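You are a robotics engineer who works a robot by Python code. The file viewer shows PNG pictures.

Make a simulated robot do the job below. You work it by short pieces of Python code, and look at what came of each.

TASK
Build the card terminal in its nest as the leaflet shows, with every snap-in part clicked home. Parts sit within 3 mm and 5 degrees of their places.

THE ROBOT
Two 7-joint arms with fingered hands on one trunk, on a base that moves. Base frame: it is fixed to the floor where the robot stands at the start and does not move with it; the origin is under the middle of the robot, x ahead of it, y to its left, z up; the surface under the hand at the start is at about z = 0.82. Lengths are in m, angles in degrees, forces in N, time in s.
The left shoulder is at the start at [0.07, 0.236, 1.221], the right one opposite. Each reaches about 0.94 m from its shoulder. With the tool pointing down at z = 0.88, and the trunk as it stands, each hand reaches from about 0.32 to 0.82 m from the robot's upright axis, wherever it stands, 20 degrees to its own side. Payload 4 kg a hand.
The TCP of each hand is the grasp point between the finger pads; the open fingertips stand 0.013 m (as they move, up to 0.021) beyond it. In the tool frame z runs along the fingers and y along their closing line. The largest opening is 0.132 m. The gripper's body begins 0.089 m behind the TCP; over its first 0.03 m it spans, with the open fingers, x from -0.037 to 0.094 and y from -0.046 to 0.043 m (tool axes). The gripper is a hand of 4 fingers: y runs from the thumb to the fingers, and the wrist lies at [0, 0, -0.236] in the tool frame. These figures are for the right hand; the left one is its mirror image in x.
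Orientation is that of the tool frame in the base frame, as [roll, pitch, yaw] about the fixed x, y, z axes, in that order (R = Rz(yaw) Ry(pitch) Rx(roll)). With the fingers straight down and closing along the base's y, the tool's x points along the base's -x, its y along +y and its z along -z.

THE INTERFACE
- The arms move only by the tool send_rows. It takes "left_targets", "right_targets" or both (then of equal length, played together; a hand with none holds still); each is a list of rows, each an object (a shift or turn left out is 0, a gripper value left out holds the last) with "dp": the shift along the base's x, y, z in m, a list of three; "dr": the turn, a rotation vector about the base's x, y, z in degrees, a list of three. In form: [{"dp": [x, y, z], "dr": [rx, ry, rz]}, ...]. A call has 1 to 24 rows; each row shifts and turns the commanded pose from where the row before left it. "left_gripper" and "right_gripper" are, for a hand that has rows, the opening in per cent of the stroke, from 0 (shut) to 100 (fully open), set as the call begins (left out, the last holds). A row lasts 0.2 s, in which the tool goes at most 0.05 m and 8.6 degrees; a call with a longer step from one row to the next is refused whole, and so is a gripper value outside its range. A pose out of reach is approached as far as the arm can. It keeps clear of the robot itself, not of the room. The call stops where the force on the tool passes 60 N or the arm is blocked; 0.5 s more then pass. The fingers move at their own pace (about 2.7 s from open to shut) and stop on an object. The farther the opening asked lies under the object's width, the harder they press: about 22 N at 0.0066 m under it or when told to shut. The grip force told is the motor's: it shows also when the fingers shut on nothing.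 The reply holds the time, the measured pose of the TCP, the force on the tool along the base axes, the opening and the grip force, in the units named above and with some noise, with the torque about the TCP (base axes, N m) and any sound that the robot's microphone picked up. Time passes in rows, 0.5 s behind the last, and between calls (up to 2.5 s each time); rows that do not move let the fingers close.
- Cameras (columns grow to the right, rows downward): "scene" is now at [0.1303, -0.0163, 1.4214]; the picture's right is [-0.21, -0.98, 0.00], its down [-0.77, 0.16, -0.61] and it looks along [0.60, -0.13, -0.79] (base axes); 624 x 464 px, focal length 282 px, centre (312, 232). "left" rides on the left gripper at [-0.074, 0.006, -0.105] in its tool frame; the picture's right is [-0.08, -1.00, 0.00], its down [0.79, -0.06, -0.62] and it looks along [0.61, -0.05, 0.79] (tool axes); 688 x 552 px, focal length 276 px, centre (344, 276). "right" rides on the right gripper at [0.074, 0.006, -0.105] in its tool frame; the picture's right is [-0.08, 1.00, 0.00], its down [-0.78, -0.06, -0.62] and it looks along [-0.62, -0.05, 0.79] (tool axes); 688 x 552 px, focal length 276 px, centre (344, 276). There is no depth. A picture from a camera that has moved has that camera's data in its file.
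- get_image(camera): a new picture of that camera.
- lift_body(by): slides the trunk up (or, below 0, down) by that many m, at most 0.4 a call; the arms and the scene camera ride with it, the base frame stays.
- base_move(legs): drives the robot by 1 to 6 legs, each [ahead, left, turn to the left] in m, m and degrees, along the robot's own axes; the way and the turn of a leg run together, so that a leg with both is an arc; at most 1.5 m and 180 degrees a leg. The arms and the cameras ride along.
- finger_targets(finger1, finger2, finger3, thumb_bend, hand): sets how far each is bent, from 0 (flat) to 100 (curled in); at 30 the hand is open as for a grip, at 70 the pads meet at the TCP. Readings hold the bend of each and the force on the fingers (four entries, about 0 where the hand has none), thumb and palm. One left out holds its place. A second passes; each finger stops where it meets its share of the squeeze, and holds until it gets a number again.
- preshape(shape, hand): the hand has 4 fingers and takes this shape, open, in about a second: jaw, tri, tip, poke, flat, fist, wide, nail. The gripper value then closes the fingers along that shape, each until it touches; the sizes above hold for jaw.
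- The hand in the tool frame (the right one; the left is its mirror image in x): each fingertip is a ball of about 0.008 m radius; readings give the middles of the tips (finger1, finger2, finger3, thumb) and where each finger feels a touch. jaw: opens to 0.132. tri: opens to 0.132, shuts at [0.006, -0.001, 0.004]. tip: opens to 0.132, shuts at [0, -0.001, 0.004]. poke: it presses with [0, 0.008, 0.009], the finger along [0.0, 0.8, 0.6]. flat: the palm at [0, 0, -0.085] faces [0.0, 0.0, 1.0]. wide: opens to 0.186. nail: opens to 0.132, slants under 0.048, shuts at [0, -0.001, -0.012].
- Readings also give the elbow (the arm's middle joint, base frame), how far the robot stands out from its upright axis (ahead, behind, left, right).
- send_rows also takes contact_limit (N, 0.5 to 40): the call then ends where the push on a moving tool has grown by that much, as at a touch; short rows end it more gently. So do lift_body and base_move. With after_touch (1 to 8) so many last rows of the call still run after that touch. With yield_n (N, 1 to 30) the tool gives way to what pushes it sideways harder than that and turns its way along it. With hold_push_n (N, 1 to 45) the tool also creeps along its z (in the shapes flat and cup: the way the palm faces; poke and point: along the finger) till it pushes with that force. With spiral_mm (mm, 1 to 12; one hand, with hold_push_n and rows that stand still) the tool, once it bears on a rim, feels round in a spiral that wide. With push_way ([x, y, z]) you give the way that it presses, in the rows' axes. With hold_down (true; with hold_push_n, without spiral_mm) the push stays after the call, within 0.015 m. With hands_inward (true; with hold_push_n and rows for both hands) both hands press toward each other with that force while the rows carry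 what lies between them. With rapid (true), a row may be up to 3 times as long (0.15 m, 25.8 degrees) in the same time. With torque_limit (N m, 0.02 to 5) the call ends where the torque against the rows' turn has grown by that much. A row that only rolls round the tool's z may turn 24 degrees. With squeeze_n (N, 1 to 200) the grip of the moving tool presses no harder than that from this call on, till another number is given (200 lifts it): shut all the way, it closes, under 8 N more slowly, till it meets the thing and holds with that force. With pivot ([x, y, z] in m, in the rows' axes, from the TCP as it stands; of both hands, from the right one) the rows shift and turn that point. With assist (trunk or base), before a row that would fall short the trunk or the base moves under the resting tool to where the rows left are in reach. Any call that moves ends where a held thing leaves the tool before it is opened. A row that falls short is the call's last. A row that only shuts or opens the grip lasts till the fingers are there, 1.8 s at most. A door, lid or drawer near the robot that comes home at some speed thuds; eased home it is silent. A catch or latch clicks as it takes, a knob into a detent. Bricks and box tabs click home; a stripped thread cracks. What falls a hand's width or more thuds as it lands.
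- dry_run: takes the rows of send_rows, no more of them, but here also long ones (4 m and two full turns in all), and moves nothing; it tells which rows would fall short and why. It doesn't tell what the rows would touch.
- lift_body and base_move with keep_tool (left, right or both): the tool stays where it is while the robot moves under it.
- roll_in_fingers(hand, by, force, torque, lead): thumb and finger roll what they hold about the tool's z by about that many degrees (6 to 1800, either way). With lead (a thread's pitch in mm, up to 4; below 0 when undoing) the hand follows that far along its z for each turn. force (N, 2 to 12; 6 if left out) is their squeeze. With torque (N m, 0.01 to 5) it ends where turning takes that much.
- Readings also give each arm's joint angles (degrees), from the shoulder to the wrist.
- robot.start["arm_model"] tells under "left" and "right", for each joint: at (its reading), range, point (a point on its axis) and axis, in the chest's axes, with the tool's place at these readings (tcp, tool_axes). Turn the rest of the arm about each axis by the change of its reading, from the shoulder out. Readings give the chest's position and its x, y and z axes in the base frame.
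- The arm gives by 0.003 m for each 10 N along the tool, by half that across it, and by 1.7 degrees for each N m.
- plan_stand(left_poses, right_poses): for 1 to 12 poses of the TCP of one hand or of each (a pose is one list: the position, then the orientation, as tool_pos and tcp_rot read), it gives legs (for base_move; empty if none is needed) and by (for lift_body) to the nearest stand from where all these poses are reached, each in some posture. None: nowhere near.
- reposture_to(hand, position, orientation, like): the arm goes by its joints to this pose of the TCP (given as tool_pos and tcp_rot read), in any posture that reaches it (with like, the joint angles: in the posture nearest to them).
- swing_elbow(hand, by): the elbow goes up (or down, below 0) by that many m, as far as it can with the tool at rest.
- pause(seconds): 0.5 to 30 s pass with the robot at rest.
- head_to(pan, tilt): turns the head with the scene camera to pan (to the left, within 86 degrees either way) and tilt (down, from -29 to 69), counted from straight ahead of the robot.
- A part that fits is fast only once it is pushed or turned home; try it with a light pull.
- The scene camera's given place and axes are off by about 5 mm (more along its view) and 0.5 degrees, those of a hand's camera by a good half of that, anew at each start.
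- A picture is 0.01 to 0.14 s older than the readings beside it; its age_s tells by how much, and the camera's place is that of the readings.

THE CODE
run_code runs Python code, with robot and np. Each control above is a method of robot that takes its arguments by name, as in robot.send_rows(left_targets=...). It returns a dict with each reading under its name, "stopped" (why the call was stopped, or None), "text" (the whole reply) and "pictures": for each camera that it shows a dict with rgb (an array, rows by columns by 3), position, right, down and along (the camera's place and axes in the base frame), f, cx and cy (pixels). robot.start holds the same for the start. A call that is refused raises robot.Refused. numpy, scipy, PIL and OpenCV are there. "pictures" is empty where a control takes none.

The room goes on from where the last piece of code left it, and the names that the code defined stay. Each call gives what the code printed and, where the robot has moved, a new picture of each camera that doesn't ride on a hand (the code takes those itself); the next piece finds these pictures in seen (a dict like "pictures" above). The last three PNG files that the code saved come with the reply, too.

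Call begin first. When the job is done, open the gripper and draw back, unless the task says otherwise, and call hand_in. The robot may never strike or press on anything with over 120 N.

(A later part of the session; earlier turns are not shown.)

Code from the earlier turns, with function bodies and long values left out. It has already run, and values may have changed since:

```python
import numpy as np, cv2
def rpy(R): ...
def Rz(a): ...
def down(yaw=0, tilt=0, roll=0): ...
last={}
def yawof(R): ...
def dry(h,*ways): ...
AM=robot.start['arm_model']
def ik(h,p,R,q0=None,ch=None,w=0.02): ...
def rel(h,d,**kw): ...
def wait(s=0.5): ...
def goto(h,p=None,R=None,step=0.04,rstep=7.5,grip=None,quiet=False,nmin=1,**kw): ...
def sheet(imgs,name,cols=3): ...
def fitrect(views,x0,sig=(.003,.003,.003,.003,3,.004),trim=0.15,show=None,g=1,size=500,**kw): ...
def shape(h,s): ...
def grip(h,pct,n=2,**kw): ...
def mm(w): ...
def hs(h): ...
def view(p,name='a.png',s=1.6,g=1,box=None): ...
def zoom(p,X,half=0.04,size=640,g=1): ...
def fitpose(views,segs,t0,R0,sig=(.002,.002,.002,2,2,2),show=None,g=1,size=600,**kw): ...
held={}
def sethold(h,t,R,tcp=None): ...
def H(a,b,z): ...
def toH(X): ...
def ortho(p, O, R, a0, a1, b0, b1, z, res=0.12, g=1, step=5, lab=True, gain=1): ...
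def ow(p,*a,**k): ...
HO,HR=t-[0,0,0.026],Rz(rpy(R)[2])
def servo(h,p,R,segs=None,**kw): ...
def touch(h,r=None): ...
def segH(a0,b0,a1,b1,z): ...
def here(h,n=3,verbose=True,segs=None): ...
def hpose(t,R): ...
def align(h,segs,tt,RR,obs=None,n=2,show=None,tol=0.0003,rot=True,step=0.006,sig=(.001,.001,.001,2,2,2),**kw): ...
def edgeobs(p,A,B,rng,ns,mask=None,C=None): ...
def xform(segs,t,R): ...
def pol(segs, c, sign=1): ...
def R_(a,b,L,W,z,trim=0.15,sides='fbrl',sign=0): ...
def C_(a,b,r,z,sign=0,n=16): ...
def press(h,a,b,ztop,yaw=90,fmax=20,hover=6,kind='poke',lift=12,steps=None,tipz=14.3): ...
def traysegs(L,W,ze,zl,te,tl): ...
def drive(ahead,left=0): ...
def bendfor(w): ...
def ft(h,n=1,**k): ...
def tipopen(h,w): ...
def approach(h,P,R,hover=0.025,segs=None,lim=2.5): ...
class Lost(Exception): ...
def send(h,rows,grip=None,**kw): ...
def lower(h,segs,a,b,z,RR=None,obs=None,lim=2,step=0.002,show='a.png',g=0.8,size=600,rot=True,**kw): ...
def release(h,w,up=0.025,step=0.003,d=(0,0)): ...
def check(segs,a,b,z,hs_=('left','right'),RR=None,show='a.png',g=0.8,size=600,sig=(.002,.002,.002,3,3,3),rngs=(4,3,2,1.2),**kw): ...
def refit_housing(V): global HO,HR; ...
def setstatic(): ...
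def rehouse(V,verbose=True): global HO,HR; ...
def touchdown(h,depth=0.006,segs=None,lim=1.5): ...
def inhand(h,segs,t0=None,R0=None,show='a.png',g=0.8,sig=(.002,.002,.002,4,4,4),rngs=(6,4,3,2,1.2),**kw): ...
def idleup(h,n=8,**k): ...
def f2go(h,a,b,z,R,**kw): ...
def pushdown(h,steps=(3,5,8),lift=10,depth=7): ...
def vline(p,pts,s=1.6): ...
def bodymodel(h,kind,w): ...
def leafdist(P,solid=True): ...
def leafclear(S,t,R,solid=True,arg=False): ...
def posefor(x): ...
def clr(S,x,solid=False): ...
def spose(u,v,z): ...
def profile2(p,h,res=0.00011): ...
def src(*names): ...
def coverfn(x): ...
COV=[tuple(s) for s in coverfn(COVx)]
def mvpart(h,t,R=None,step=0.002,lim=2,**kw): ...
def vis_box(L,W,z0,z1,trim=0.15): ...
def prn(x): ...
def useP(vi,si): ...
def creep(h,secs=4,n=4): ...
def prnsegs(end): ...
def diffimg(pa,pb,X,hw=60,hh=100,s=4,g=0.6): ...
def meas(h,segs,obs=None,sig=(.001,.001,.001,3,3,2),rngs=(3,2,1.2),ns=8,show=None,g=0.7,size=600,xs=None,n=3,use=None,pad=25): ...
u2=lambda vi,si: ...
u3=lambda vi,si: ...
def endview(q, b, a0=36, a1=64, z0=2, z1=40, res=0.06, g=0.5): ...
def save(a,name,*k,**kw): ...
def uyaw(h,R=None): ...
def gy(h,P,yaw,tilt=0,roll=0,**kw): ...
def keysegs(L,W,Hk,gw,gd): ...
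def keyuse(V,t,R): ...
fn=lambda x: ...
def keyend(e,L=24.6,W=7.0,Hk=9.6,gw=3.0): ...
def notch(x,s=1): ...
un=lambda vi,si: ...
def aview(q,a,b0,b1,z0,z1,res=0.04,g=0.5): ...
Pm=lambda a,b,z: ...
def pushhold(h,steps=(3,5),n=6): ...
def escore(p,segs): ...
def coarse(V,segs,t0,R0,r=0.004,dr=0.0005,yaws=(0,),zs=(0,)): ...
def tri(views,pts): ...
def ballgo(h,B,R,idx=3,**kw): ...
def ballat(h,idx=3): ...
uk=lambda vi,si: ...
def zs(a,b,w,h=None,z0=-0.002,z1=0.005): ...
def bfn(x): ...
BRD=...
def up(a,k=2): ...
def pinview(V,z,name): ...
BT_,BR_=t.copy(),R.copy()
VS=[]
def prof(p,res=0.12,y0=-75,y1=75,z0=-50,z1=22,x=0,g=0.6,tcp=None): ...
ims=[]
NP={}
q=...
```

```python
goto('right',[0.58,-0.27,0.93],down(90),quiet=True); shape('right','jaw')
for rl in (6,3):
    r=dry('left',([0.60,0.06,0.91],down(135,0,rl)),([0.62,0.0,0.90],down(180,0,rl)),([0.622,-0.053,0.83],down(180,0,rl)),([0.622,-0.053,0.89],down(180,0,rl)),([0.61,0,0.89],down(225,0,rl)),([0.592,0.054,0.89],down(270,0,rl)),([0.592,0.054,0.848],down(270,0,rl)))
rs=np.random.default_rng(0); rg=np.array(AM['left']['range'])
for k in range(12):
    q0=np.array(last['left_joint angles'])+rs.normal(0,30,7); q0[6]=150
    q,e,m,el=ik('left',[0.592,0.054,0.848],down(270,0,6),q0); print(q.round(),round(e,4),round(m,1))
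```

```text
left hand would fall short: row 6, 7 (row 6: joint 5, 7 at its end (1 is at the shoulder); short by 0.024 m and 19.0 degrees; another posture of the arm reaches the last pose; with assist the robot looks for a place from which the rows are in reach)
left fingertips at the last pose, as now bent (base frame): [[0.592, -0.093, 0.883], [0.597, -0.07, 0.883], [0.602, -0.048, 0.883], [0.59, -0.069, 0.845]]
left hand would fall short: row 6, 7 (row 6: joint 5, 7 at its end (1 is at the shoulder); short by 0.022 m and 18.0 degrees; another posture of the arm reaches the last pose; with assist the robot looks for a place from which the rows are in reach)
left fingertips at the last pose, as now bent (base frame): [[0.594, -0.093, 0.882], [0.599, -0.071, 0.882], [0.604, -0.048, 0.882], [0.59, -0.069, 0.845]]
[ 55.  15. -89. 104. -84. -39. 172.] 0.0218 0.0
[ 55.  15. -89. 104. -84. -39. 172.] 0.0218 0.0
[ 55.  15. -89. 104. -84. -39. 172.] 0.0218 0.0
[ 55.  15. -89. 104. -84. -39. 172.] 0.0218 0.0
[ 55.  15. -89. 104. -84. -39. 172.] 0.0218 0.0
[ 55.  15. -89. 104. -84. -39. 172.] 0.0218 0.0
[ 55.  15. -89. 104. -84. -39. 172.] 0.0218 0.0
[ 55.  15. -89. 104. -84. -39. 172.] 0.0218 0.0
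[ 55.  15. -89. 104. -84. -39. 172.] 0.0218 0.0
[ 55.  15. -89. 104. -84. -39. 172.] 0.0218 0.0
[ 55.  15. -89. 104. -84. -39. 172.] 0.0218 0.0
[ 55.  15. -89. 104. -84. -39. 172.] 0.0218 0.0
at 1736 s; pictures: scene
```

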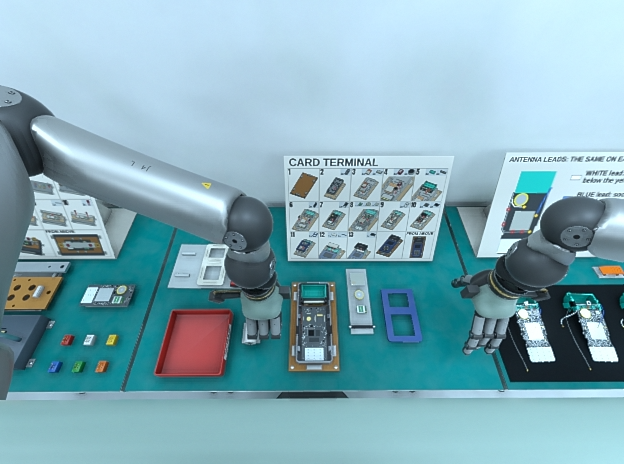

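```python
goto('left',[0.58,0.24,0.93],down(90),quiet=True)
for rl in (6,):
    r=dry('right',([0.60,-0.15,0.91],down(135,0,rl)),([0.62,-0.1,0.90],down(180,0,rl)),([0.622,-0.053,0.83],down(180,0,rl)),([0.622,-0.053,0.89],down(180,0,rl)),([0.61,0,0.89],down(225,0,rl)),([0.592,0.054,0.89],down(270,0,rl)),([0.592,0.054,0.848],down(270,0,rl)))
q0=np.array([81,21,-122,108,-65,-19,-160.])
for y in (260,270,275):
    q,e,m,el=ik('right',[0.592,0.054,0.848],down(y,0,6),q0); print(y,q.round(),round(e,4),round(m,1))
```

```text
every row is in reach
right fingertips at the last pose, as now bent (base frame): [[0.668, -0.065, 0.85], [0.663, -0.088, 0.85], [0.659, -0.11, 0.851], [0.517, -0.056, 0.837]]
260 [  80.    8. -117.  112.  -69.  -25. -157.] 0.0 14.9
270 [  88.    4. -126.  114.  -59.  -21. -164.] 0.0 8.1
275 [  89.    4. -127.  114.  -57.  -21. -169.] 0.0 3.0
at 1737 s; pictures: scene
```

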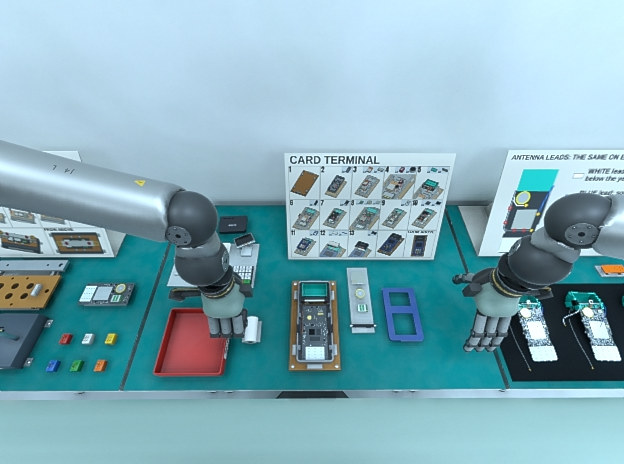

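```python
VB=[]
goto('right',[0.59,-0.05,0.91],down(90),quiet=True)
for P,y in [(H(5,-12,52),90),(H(5,-5,52),135),(H(0,-5,52),180),(H(5,-5,52),225),(H(5,-5,52),268)]:
    goto('right',P,down(y),quiet=True,step=0.02); VB.append(here('right',4))
rehouse(VB)
BT_,BR_=fitpose(VB,BRD,BT_,BR_,sig=(.001,.001,.0005,.3,.3,.5)); print(toH(BT_),rpy(HR.T@BR_))
def ob(p,*a,**k): return ortho(p,BT_,BR_,*a,**k)
sheet([ob(p,15,55,-32,32,2,res=0.1,g=0.7) for p in VB],'a.png',3)
sheet([ob(p,15,55,-32,32,0,res=0.1,g=0.7) for p in VB],'b.png',3)
```

```text
right loc: pts 57/66 edges 49 corr [-0.9  1.2 -0.1] sd [0.1  0.1  0.11] tcp [0.5951 0.0587 0.8822] [-0.07  0.   90.11]
right loc: pts 3/12 edges 69 corr [-0.7  0.7  0.1] sd [0.07 0.09 0.13] tcp [0.5947 0.0646 0.8812] [ -0.01   0.02 135.04]
right loc: pts 11/23 edges 58 corr [ 0.5  0.6 -0.3] sd [0.07 0.09 0.11] tcp [0.5896 0.0637 0.8811] [  0.1   -0.37 179.61]
right loc: pts 1/5 edges 69 corr [-0.3  0.7  0.2] sd [0.07 0.08 0.12] tcp [0.5943 0.0649 0.8816] [  -0.01    0.38 -134.74]
right loc: pts 46/57 edges 52 corr [-1.3  0.2 -0.2] sd [0.08 0.07 0.09] tcp [0.595  0.064  0.8805] [ -0.3    0.   -92.19]
pose [0.59   0.069  0.8293] [ 0.   0.  -0.1] moved [ 0.41 -0.6   0.  ] [ 0.    0.   -0.31]
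pose [0.5603 0.0691 0.846 ] [0.05 0.12 0.03] moved [ 0.35 -0.14 -0.03] [0.01 0.24 0.  ]
[-29.6283   0.0953  16.6765] [0.0545 0.1232 0.1302]
at 1750 s; pictures: scene, a.png, b.png
```

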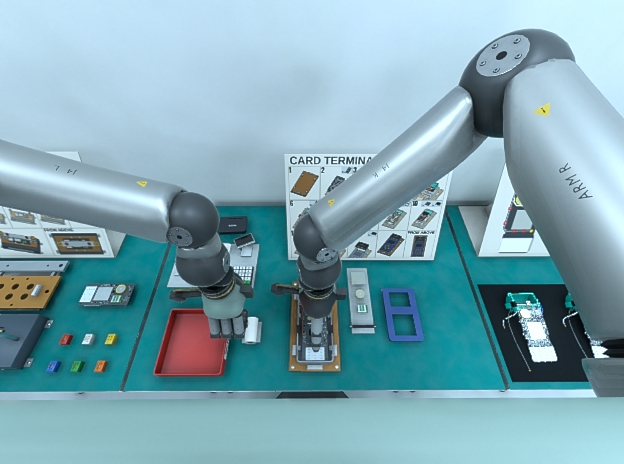

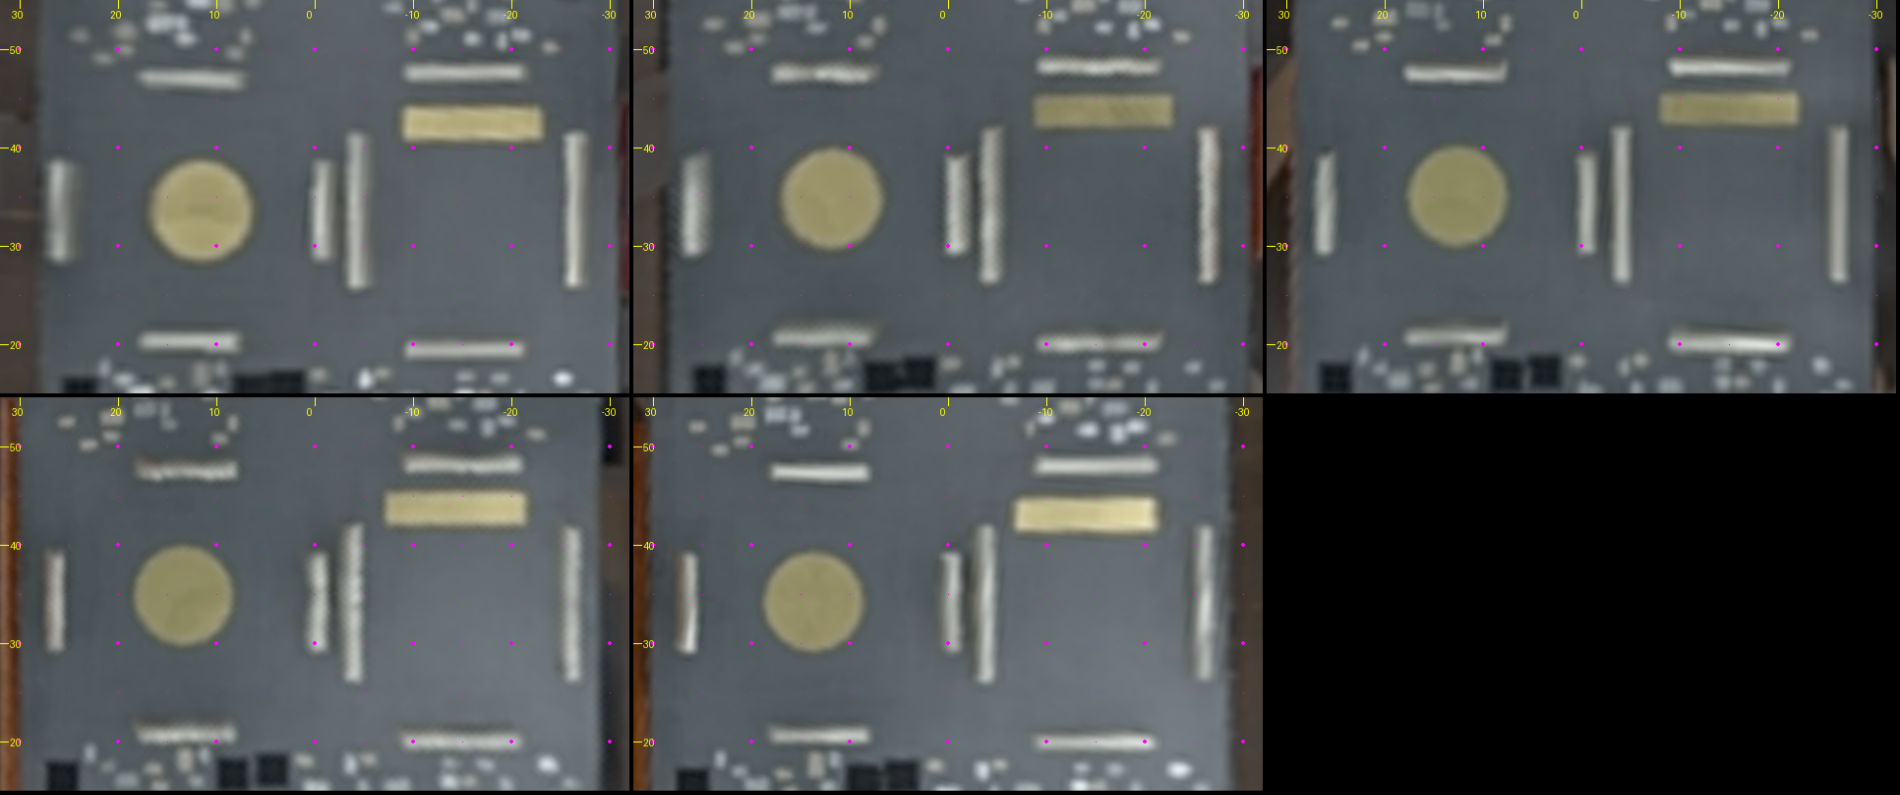

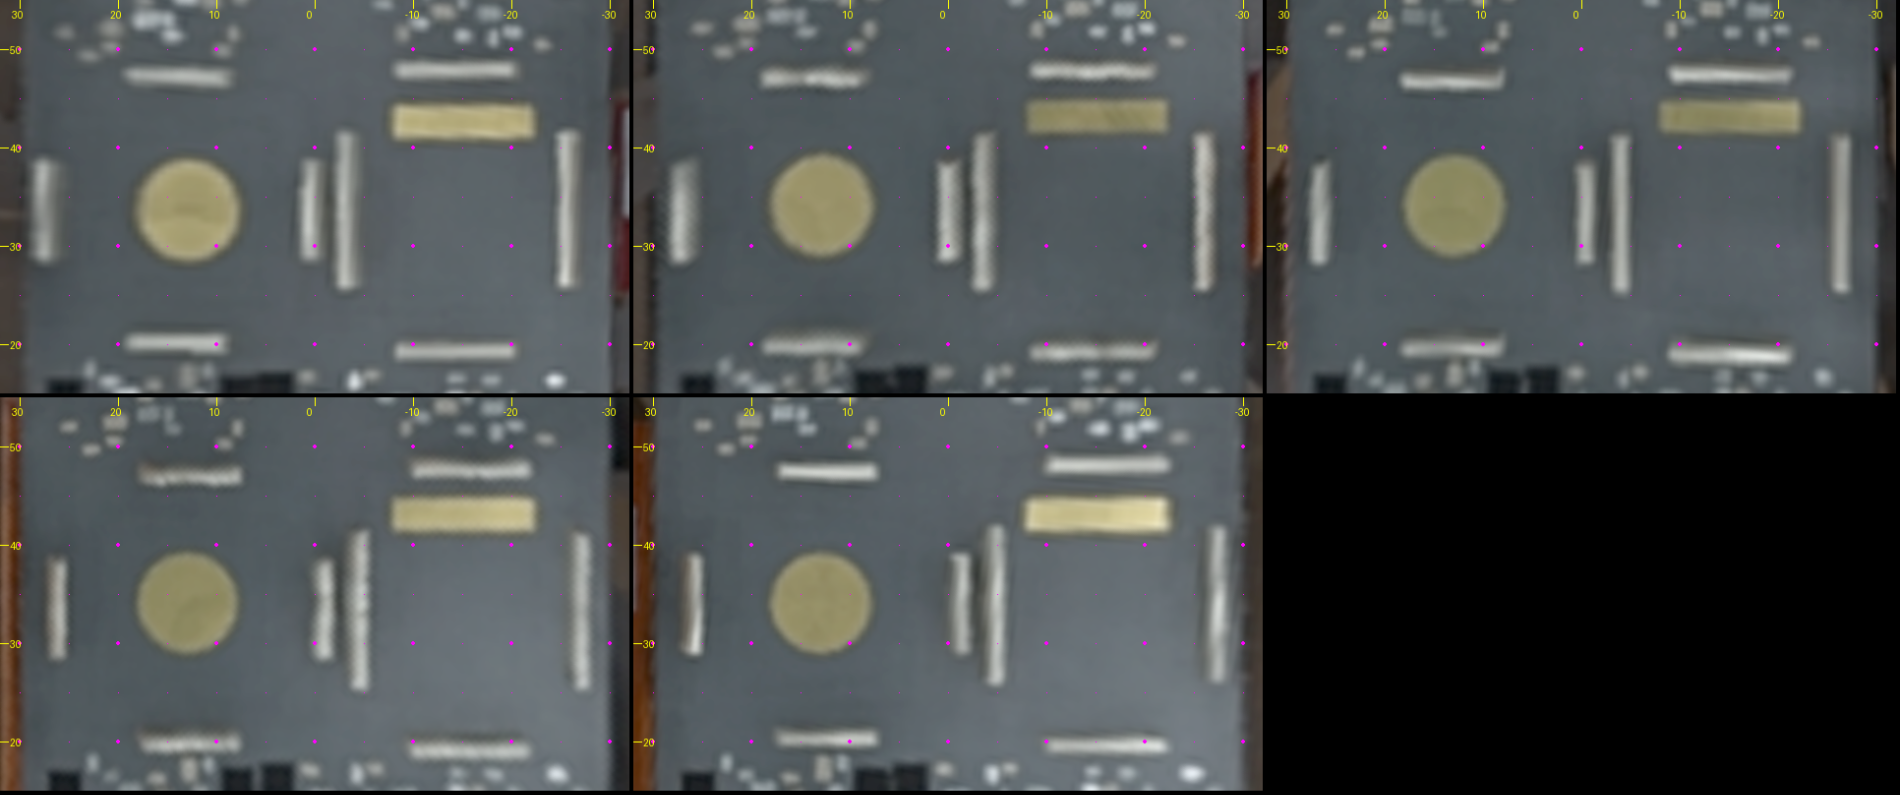

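```python
def B_(a,b,z): return BT_+BR_@np.array([a,b,z])/1000
def toB(X): return (np.array(X)-BT_)@BR_*1000
goto('right',H(5,-30,75),down(225),quiet=True,step=0.02)
Rn=down(180,0,6)
goto('right',[0.583,-0.1075,0.875],Rn,quiet=True,step=0.02)
shape('right','nail'); grip('right',mm(24),10); hs('right')
cov=xform(COV,np.array([0.6103,-0.1558,0.8303]),Rz(0.2)); print(np.array(COV[0]),np.array(cov[0]))
p=servo('right',[0.583,-0.1075,0.838],Rn,step=0.01)
view(p,'a.png',1.8,0.7); hs('right')
```

```text
right nail w 0.0245 gf 0.1 ff [0.0, 0.1, 0.0, 0.1, 0.1, 0.0] tips [[22.5, 101.2, -10.4], [0.0, 19.7, -11.1], [-22.3, 100.9, -9.8], [-0.5, -21.8, -12.3]]
[[ 0.6286 -0.1738  0.8303]
 [ 0.6284 -0.1377  0.8303]] [[ 1.2395 -0.3274  1.6606]
 [ 1.2392 -0.2913  1.6606]]
right loc: pts 3/9 edges 21 corr [-0.6 -0.4 -0.3] sd [0.23 0.21 0.22] tcp [ 0.5826 -0.1074  0.8375] [  5.91  -0.3  179.7 ]
    right nail w 0.0245 gf 0.0 ff [0.1, 0.0, 0.0, 0.0, 0.1, 0.0] tips [[22.5, 101.2, -10.4], [0.0, 19.7, -11.1], [-22.3, 100.9, -9.8], [-0.5, -21.8, -12.3]]
at 1763 s; pictures: scene, a.png
```

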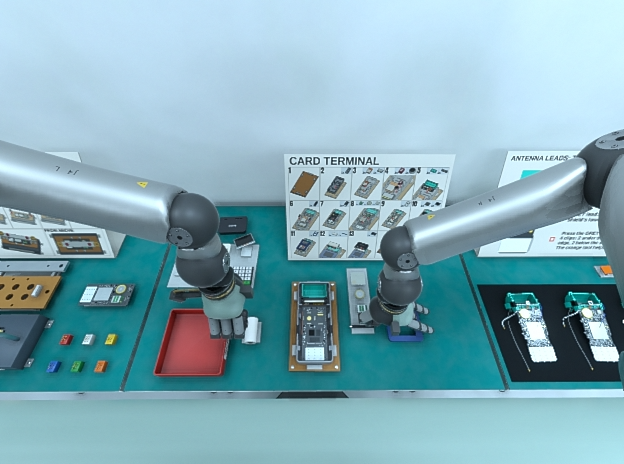

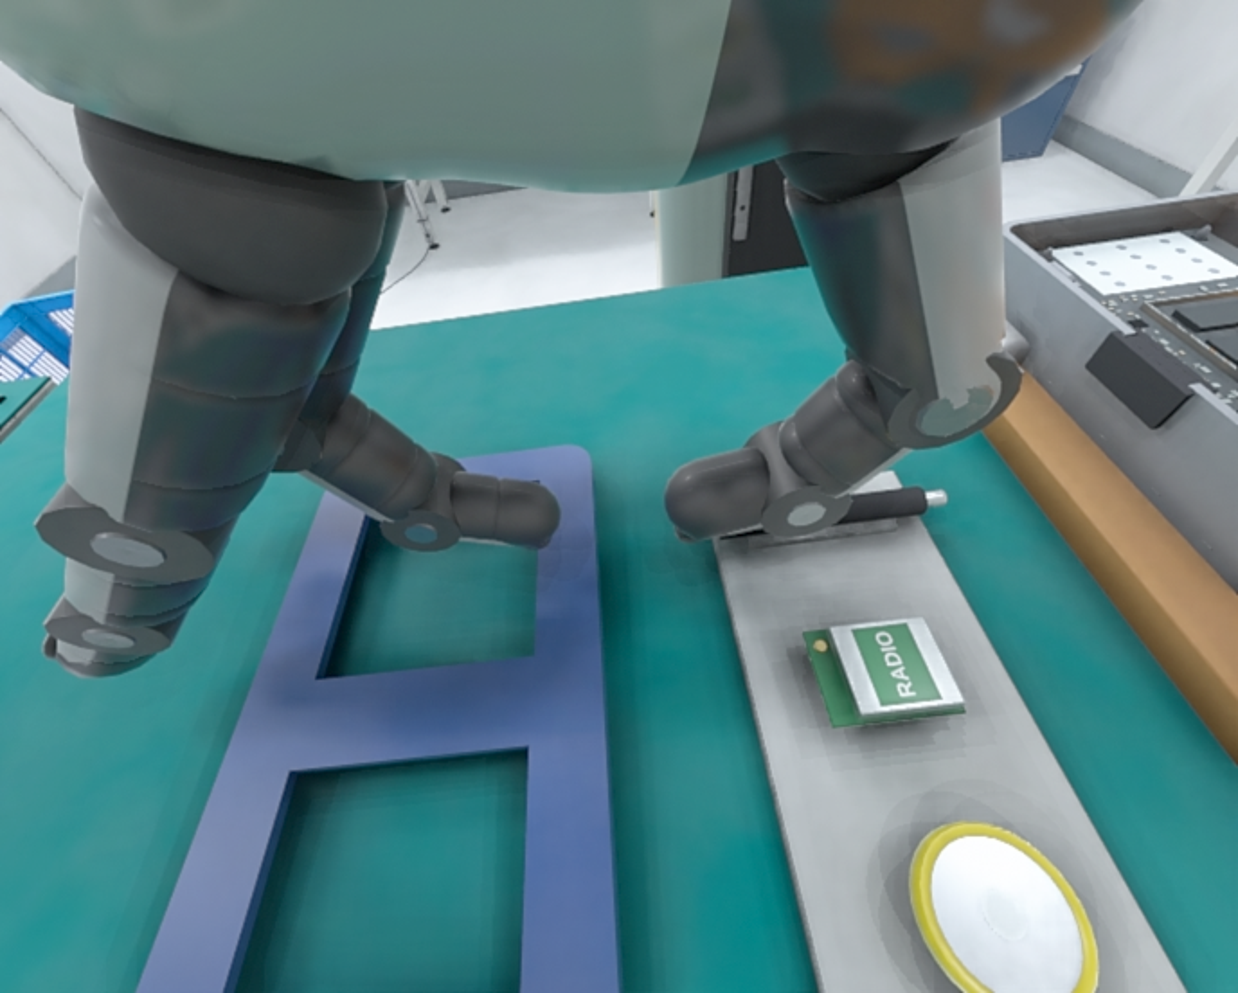

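```python
RAD=R_(0,0,26,20,2.0,sides='blr',sign=0)[:0]
# radio frame: origin middle of PCB, z=0 at can top; +x = bare end
RAD=R_(-2,0,11.8,16.0,0.1,sign=0)+R_(-2,0,20,18,0,sides='fblr')+R_(0,0,26,20,-3.4,sides='b')
rt,rR=fitpose(VS+[p],RAD,np.array([0.622,-0.0548,0.8355]),Rz(-90),sig=(.001,.001,.0005,.1,.1,1),rngs=(1.5,1.2,1),show='a.png',size=380)
COIN=C_(0,0,10.25,0)
ct=np.array([0.66136,-0.05244,0.835])
XS=COV+xform(RAD,rt,rR)+xform(COIN,ct,np.eye(3))
p=servo('right',[0.555,-0.1075,0.835],Rn,step=0.01,segs=XS)
p=touchdown('right',0.009,XS); print('finger: tcp above cover',(p['true'][0][2]-0.8303)*1e3,yawof(p['true'][1])); hs('right')
rel('right',[0,0,0.008],quiet=True,step=0.003)
p=servo('right',[0.566,-0.1355,0.836],Rn,step=0.01,segs=XS)
p=touchdown('right',0.009,XS); print('thumb: tcp above cover',(p['true'][0][2]-0.8303)*1e3,yawof(p['true'][1])); hs('right'); view(p,'b.png',1.8,0.7)
rel('right',[0,0,0.02],quiet=True,step=0.004);
```

```text
pose [ 0.6219 -0.0549  0.8352] [  0.04  -0.06 -90.08] moved [-0.08 -0.09 -0.26] [-0.06 -0.04 -0.08]
right loc: pts 3/8 edges 59 corr [ 0.1 -0.8  0.3] sd [0.05 0.06 0.07] tcp [ 0.556  -0.1081  0.8349] [   6.11    0.1  -179.68]
NO TOUCH
    ['right_touch: [-, [0.0049, 0.0149, -0.0027], -, -]']
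   tcp above bench 6.4
finger: tcp above cover -4.439534030926451 [   6.1057    0.1006 -179.6631]
    right nail w 0.0245 gf 0.0 ff [0.0, 0.3, 0.0, 0.0, 0.1, 0.0] tips [[22.5, 101.2, -10.4], [0.0, 19.7, -11.1], [-22.3, 100.9, -9.8], [-0.5, -21.8, -12.3]]
right loc: pts 3/10 edges 68 corr [-0.6 -0.4 -0.3] sd [0.06 0.06 0.09] tcp [ 0.5663 -0.1357  0.8362] [  5.98   0.07 179.92]
   >> stopped in row 12 (right hand): the force on the tool changed by as much as was asked; the commanded pose now lies on the row's line, as far along as the tool got
stopped
    ['right_touch: [-, -, -, [0.0004, -0.0222, -0.0028]]']
   tcp above bench 9.6
thumb: tcp above cover -1.202197761364876 [  5.9669   0.0779 179.8931]
    right nail w 0.0246 gf 0.0 ff [0.0, 0.1, 0.0, 0.1, 1.6, 0.1] tips [[22.5, 101.2, -10.4], [0.0, 19.7, -11.1], [-22.3, 100.9, -9.8], [-0.1, -21.7, -12.8]]
at 1777 s; pictures: scene, a.png, b.png
```

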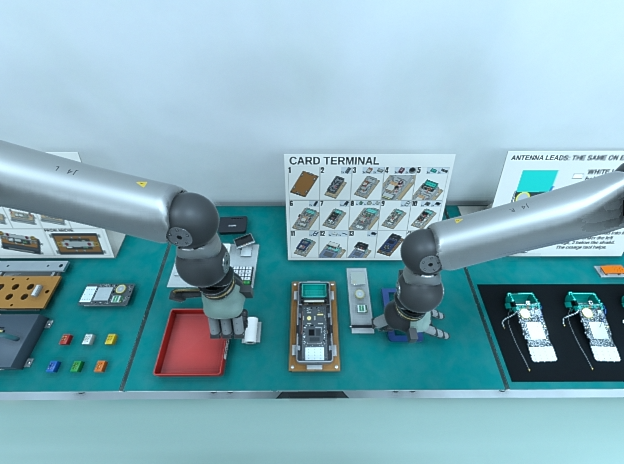

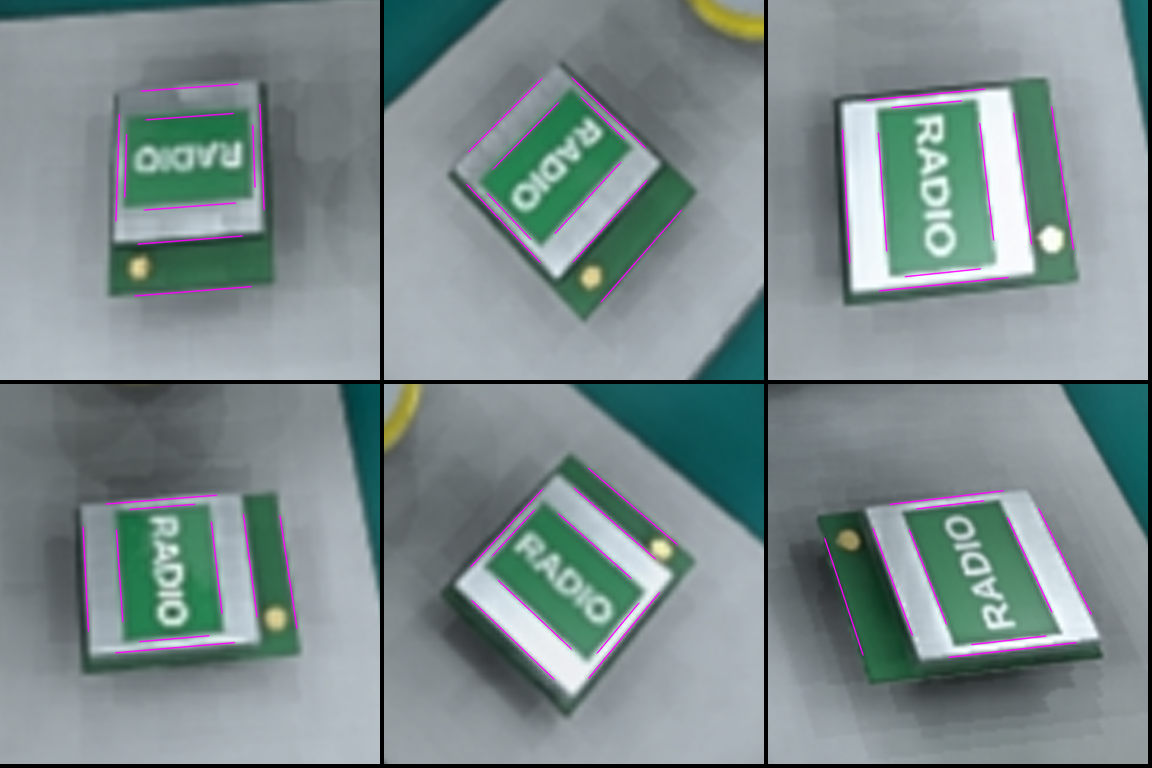

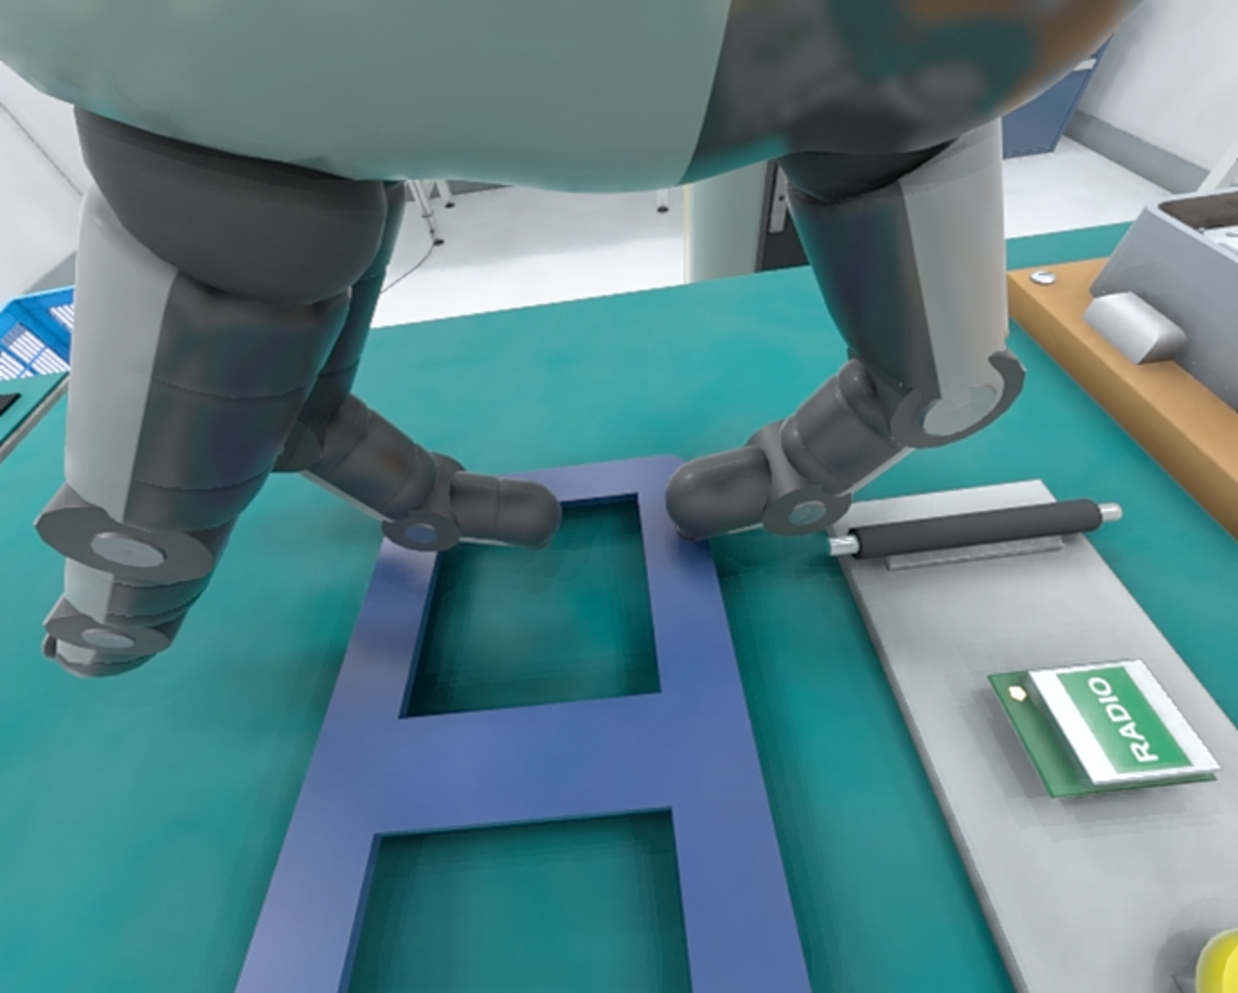

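```python
Rn=down(180,0,5)
goto('right',[0.60,-0.09,0.862],Rn,quiet=True,step=0.015)
grip('right',mm(31),8); hs('right')
PG=np.array([0.6219,-0.0545,0.8257])
p,ok=approach('right',PG,Rn,hover=0.022,segs=XS); touch('right')
view(p,'a.png',1.8,0.7)
```

```text
right nail w 0.0293 gf 0.1 ff [0.0, 0.0, 0.1, 0.0, 0.1, 0.0] tips [[23.1, 101.1, -11.5], [-1.1, 23.3, -11.0], [-22.3, 100.9, -9.8], [0.2, -24.7, -12.9]]
right loc: pts 2/5 edges 123 corr [ 0.4 -0.6 -1.7] sd [0.05 0.04 0.07] tcp [ 0.6218 -0.0539  0.8482] [  5.07  -0.19 179.74]
approach ok True err [ 0.37 -0.12  0.59] sd [0.05 0.04 0.06]
    right nail w 0.0293 gf 0.1 ff [0.0, 0.0, 0.1, 0.1, 0.1, 0.1] tips [[23.1, 101.1, -11.5], [-1.1, 23.3, -11.0], [-22.3, 100.9, -9.8], [0.2, -24.7, -12.9]]
    ['right_mean force: [0.15, 0.03, 0.36]']
at 1786 s; pictures: scene, a.png
```

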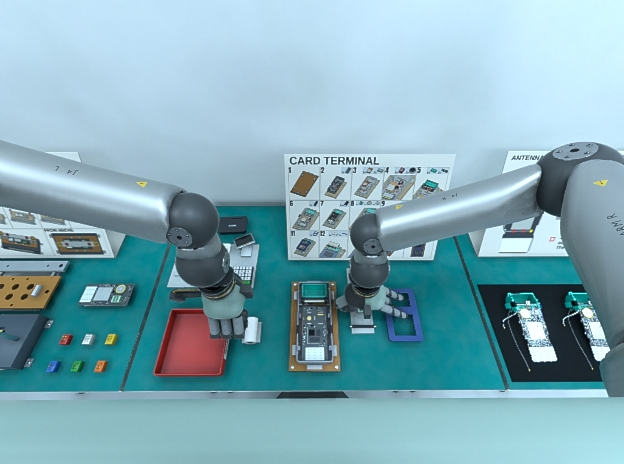

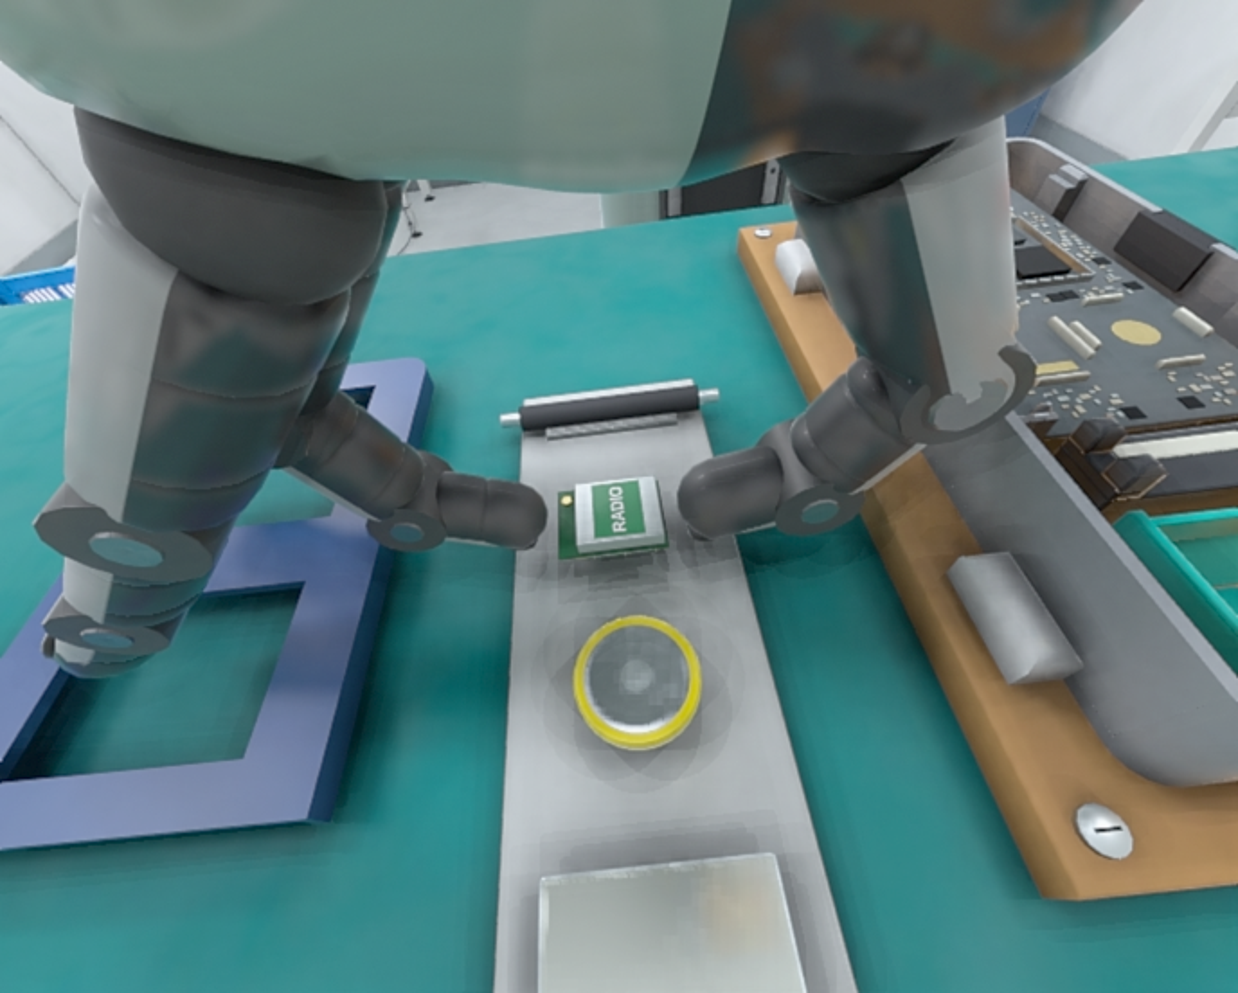

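```python
XS=COV+xform(COIN,ct,np.eye(3))
rel('right',[-0.0002,0,-0.0009],quiet=True); p=here('right',3,False,XS); print((p['true'][0]-PG)*1e3)
r=grip('right',mm(14),8,squeeze_n=4); hs('right'); touch('right',r)
p=here('right',3,False,XS); hs('right'); touch('right')
t,R=fitpose([p],RAD,rt,rR,sig=(.002,.002,.001,5,5,5),show='b.png'); view(p,'a.png',1.8,0.7)
```

```text
[ 0.3064  0.1387 -0.0688]
    right nail w 0.0221 gf 4.3 ff [0.0, 3.3, 0.0, 0.1, 3.5, 0.0] tips [[22.6, 88.9, -1.1], [-0.1, 19.4, -10.8], [-22.9, 89.0, -2.0], [-0.1, -20.4, -12.8]]
    ['right_mean force: [0.07, -0.08, 0.15]', 'right_touch: [-, [0.0002, 0.013, -0.0089], -, [0.0001, -0.0127, -0.0121]]']
    right nail w 0.0221 gf 3.9 ff [0.0, 3.3, 0.1, 0.0, 3.4, 0.0] tips [[22.6, 88.9, -1.1], [-0.1, 19.4, -10.8], [-22.9, 89.0, -2.0], [-0.1, -20.4, -12.8]]
    ['right_mean force: [0.09, 0.52, 0.23]', 'right_touch: [-, [0.0003, 0.0135, -0.0088], -, [-0.0003, -0.0137, -0.0122]]']
pose [ 0.6237 -0.0541  0.8383] [  2.75   2.83 -90.21] moved [1.83 0.82 3.02] [ 2.89 -2.71 -0.19]
at 1790 s; pictures: scene, b.png, a.png
```

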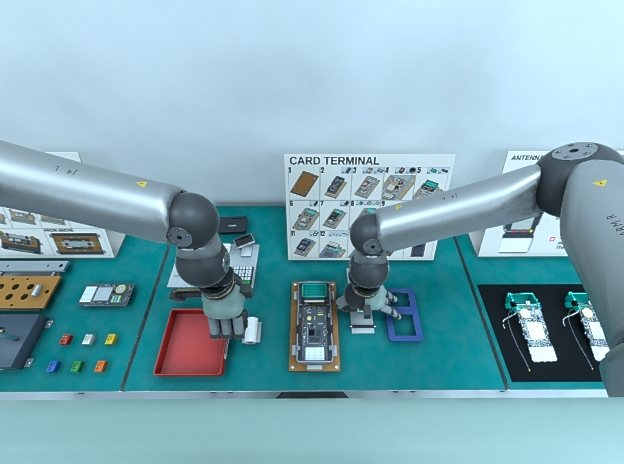

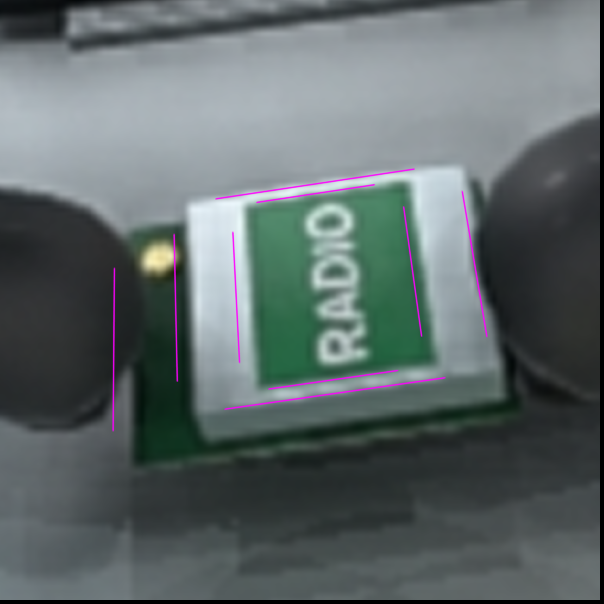

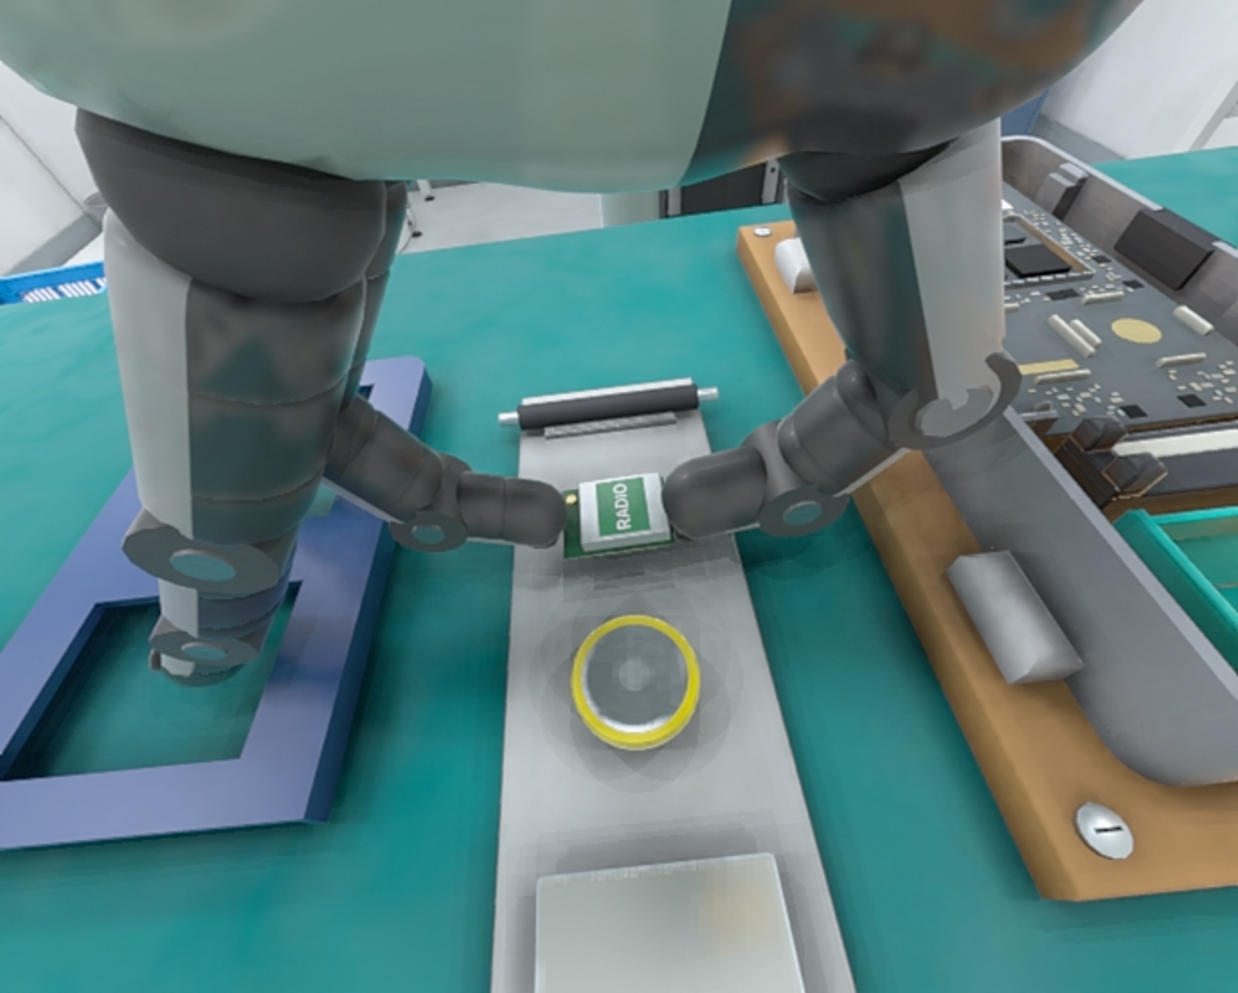

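```python
t,R=coarse([p],RAD,rt,rR,r=0.003); t,R=fitpose([p],RAD,t,R,sig=(.001,.001,.0003,2,2,2),rngs=(1.5,1.2,1))
sethold('right',t,R)
rel('right',[0,0,0.003],step=0.001,quiet=True); V,t,R=meas('right',RAD,xs=XS,sig=(.001,.001,.0004,2,2,2),rngs=(1.5,1.2,1)); hs('right')
rel('right',[0,0,0.003],quiet=True); rel('right',[0,0,-0.003],quiet=True); rel('right',[0.004,0,0],quiet=True); rel('right',[-0.004,0,0],quiet=True); wait(2)
V,t,R=meas('right',RAD,xs=XS,sig=(.001,.001,.0004,2,2,2),rngs=(1.5,1.2,1),show='a.png'); hs('right'); touch('right'); print(t,held['right'][0]*1e3)
```

```text
pose [ 0.6216 -0.0533  0.8354] [  0.52   1.56 -89.69] moved [0.18 0.07 0.17] [ 1.62 -0.48  0.39]
   part H [  33.09 -122.46   10.65] rpy [  2.17   1.74 -90.83] | slip [ 1.48 -0.07  1.63] [ 0.2 -1.6 -1.2] | tcp [  32.2 -123.3   -0.6] ff [0.1, 2.4, 0.1, 0.0, 2.2, 0.1]
    right nail w 0.0218 gf 3.8 ff [0.1, 2.4, 0.1, 0.0, 2.2, 0.1] tips [[22.6, 88.9, -1.1], [0.1, 18.4, -11.3], [-22.9, 89.0, -2.0], [-0.2, -19.8, -12.7]]
   part H [  35.24 -122.53   13.44] rpy [  5.65  10.69 -90.02] | slip [ 2.71 -0.01  2.82] [ 8.9 -3.5  0.4] | tcp [  31.7 -123.4   -0.7] ff [0.0, 2.3, 0.1, 0.0, 2.3, 0.0]
    right nail w 0.0218 gf 4.0 ff [0.0, 2.3, 0.1, 0.0, 2.3, 0.0] tips [[22.6, 88.9, -1.1], [0.1, 18.4, -11.3], [-22.9, 89.0, -2.0], [-0.2, -19.8, -12.7]]
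    ['right_mean force: [0.01, 0.35, -0.21]', 'right_touch: [-, [0.0004, 0.0128, -0.0046], -, [-0.0002, -0.014, -0.0103]]']
[ 0.625  -0.0536  0.8427] [  3.5968   0.3771 -14.1048]
at 1797 s; pictures: scene, a.png
```

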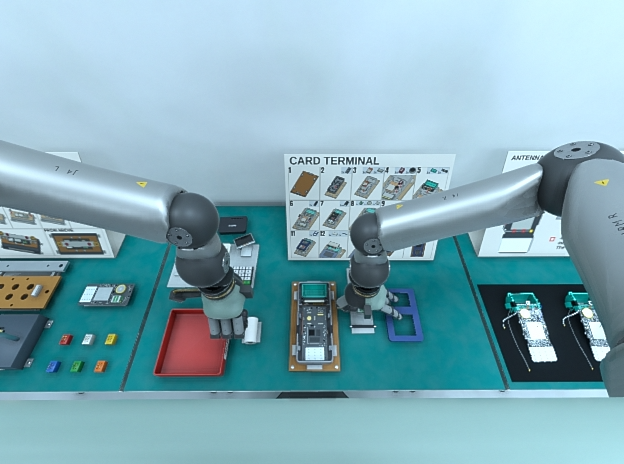

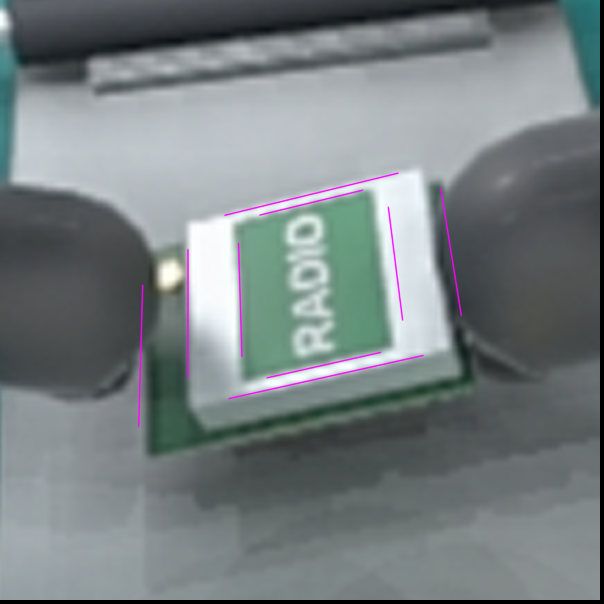

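```python
r=rel('right',[0,0,-0.003],step=0.0007,contact_limit=1.2); hs('right'); touch('right',r)
p=here('right',3,False,XS); print((p['true'][0]-PG)*1e3); save(zoom(p,rt,0.03),'b.png')
grip('right',mm(30),6,squeeze_n=3); hs('right')
p=here('right',3,False,XS); view(p,'a.png',1.8,0.7)
t,R=coarse([p],RAD,rt,rR,r=0.004); t,R=fitpose([p],RAD,t,R,sig=(.001,.001,.0003,2,2,2),rngs=(1.5,1.2,1),show='c.png')
```

```text
>> stopped in row 3 (right hand): the force on the tool changed by as much as was asked; the commanded pose now lies on the row's line, as far along as the tool got
right t=1797.7 pos [ 0.6217 -0.0535  0.8283] rot [  5.    0.1 179.8] F [0.5 0.4 0.4] w 0.0215 gf 3.5 stop stopped in row 3 (right hand): the force on the tool changed by as much as was asked; the commanded pose now lies on the row's line, as far along as the tool got
    right nail w 0.0215 gf 3.5 ff [0.0, 2.5, 0.1, 0.0, 2.4, 0.0] tips [[22.6, 88.9, -1.1], [0.1, 18.4, -11.3], [-22.9, 89.0, -2.0], [-0.2, -19.8, -12.7]]
    ['right_touch: [-, [0.0006, 0.0124, -0.0043], -, [-0.0002, -0.0136, -0.0106]]']
[-0.4293  0.2637  2.7556]
    right nail w 0.0293 gf 0.1 ff [0.0, 0.1, 0.0, 0.0, 0.0, 0.0] tips [[22.7, 99.9, -10.1], [0.2, 22.5, -10.4], [-22.8, 101.3, -11.5], [0.7, -24.6, -12.3]]
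pose [ 0.6212 -0.0549  0.8349] [  0.94   0.42 -90.59] moved [-0.2  -0.01 -0.38] [ 0.47 -0.9  -0.51]
at 1801 s; pictures: scene, b.png, a.png, c.png
```

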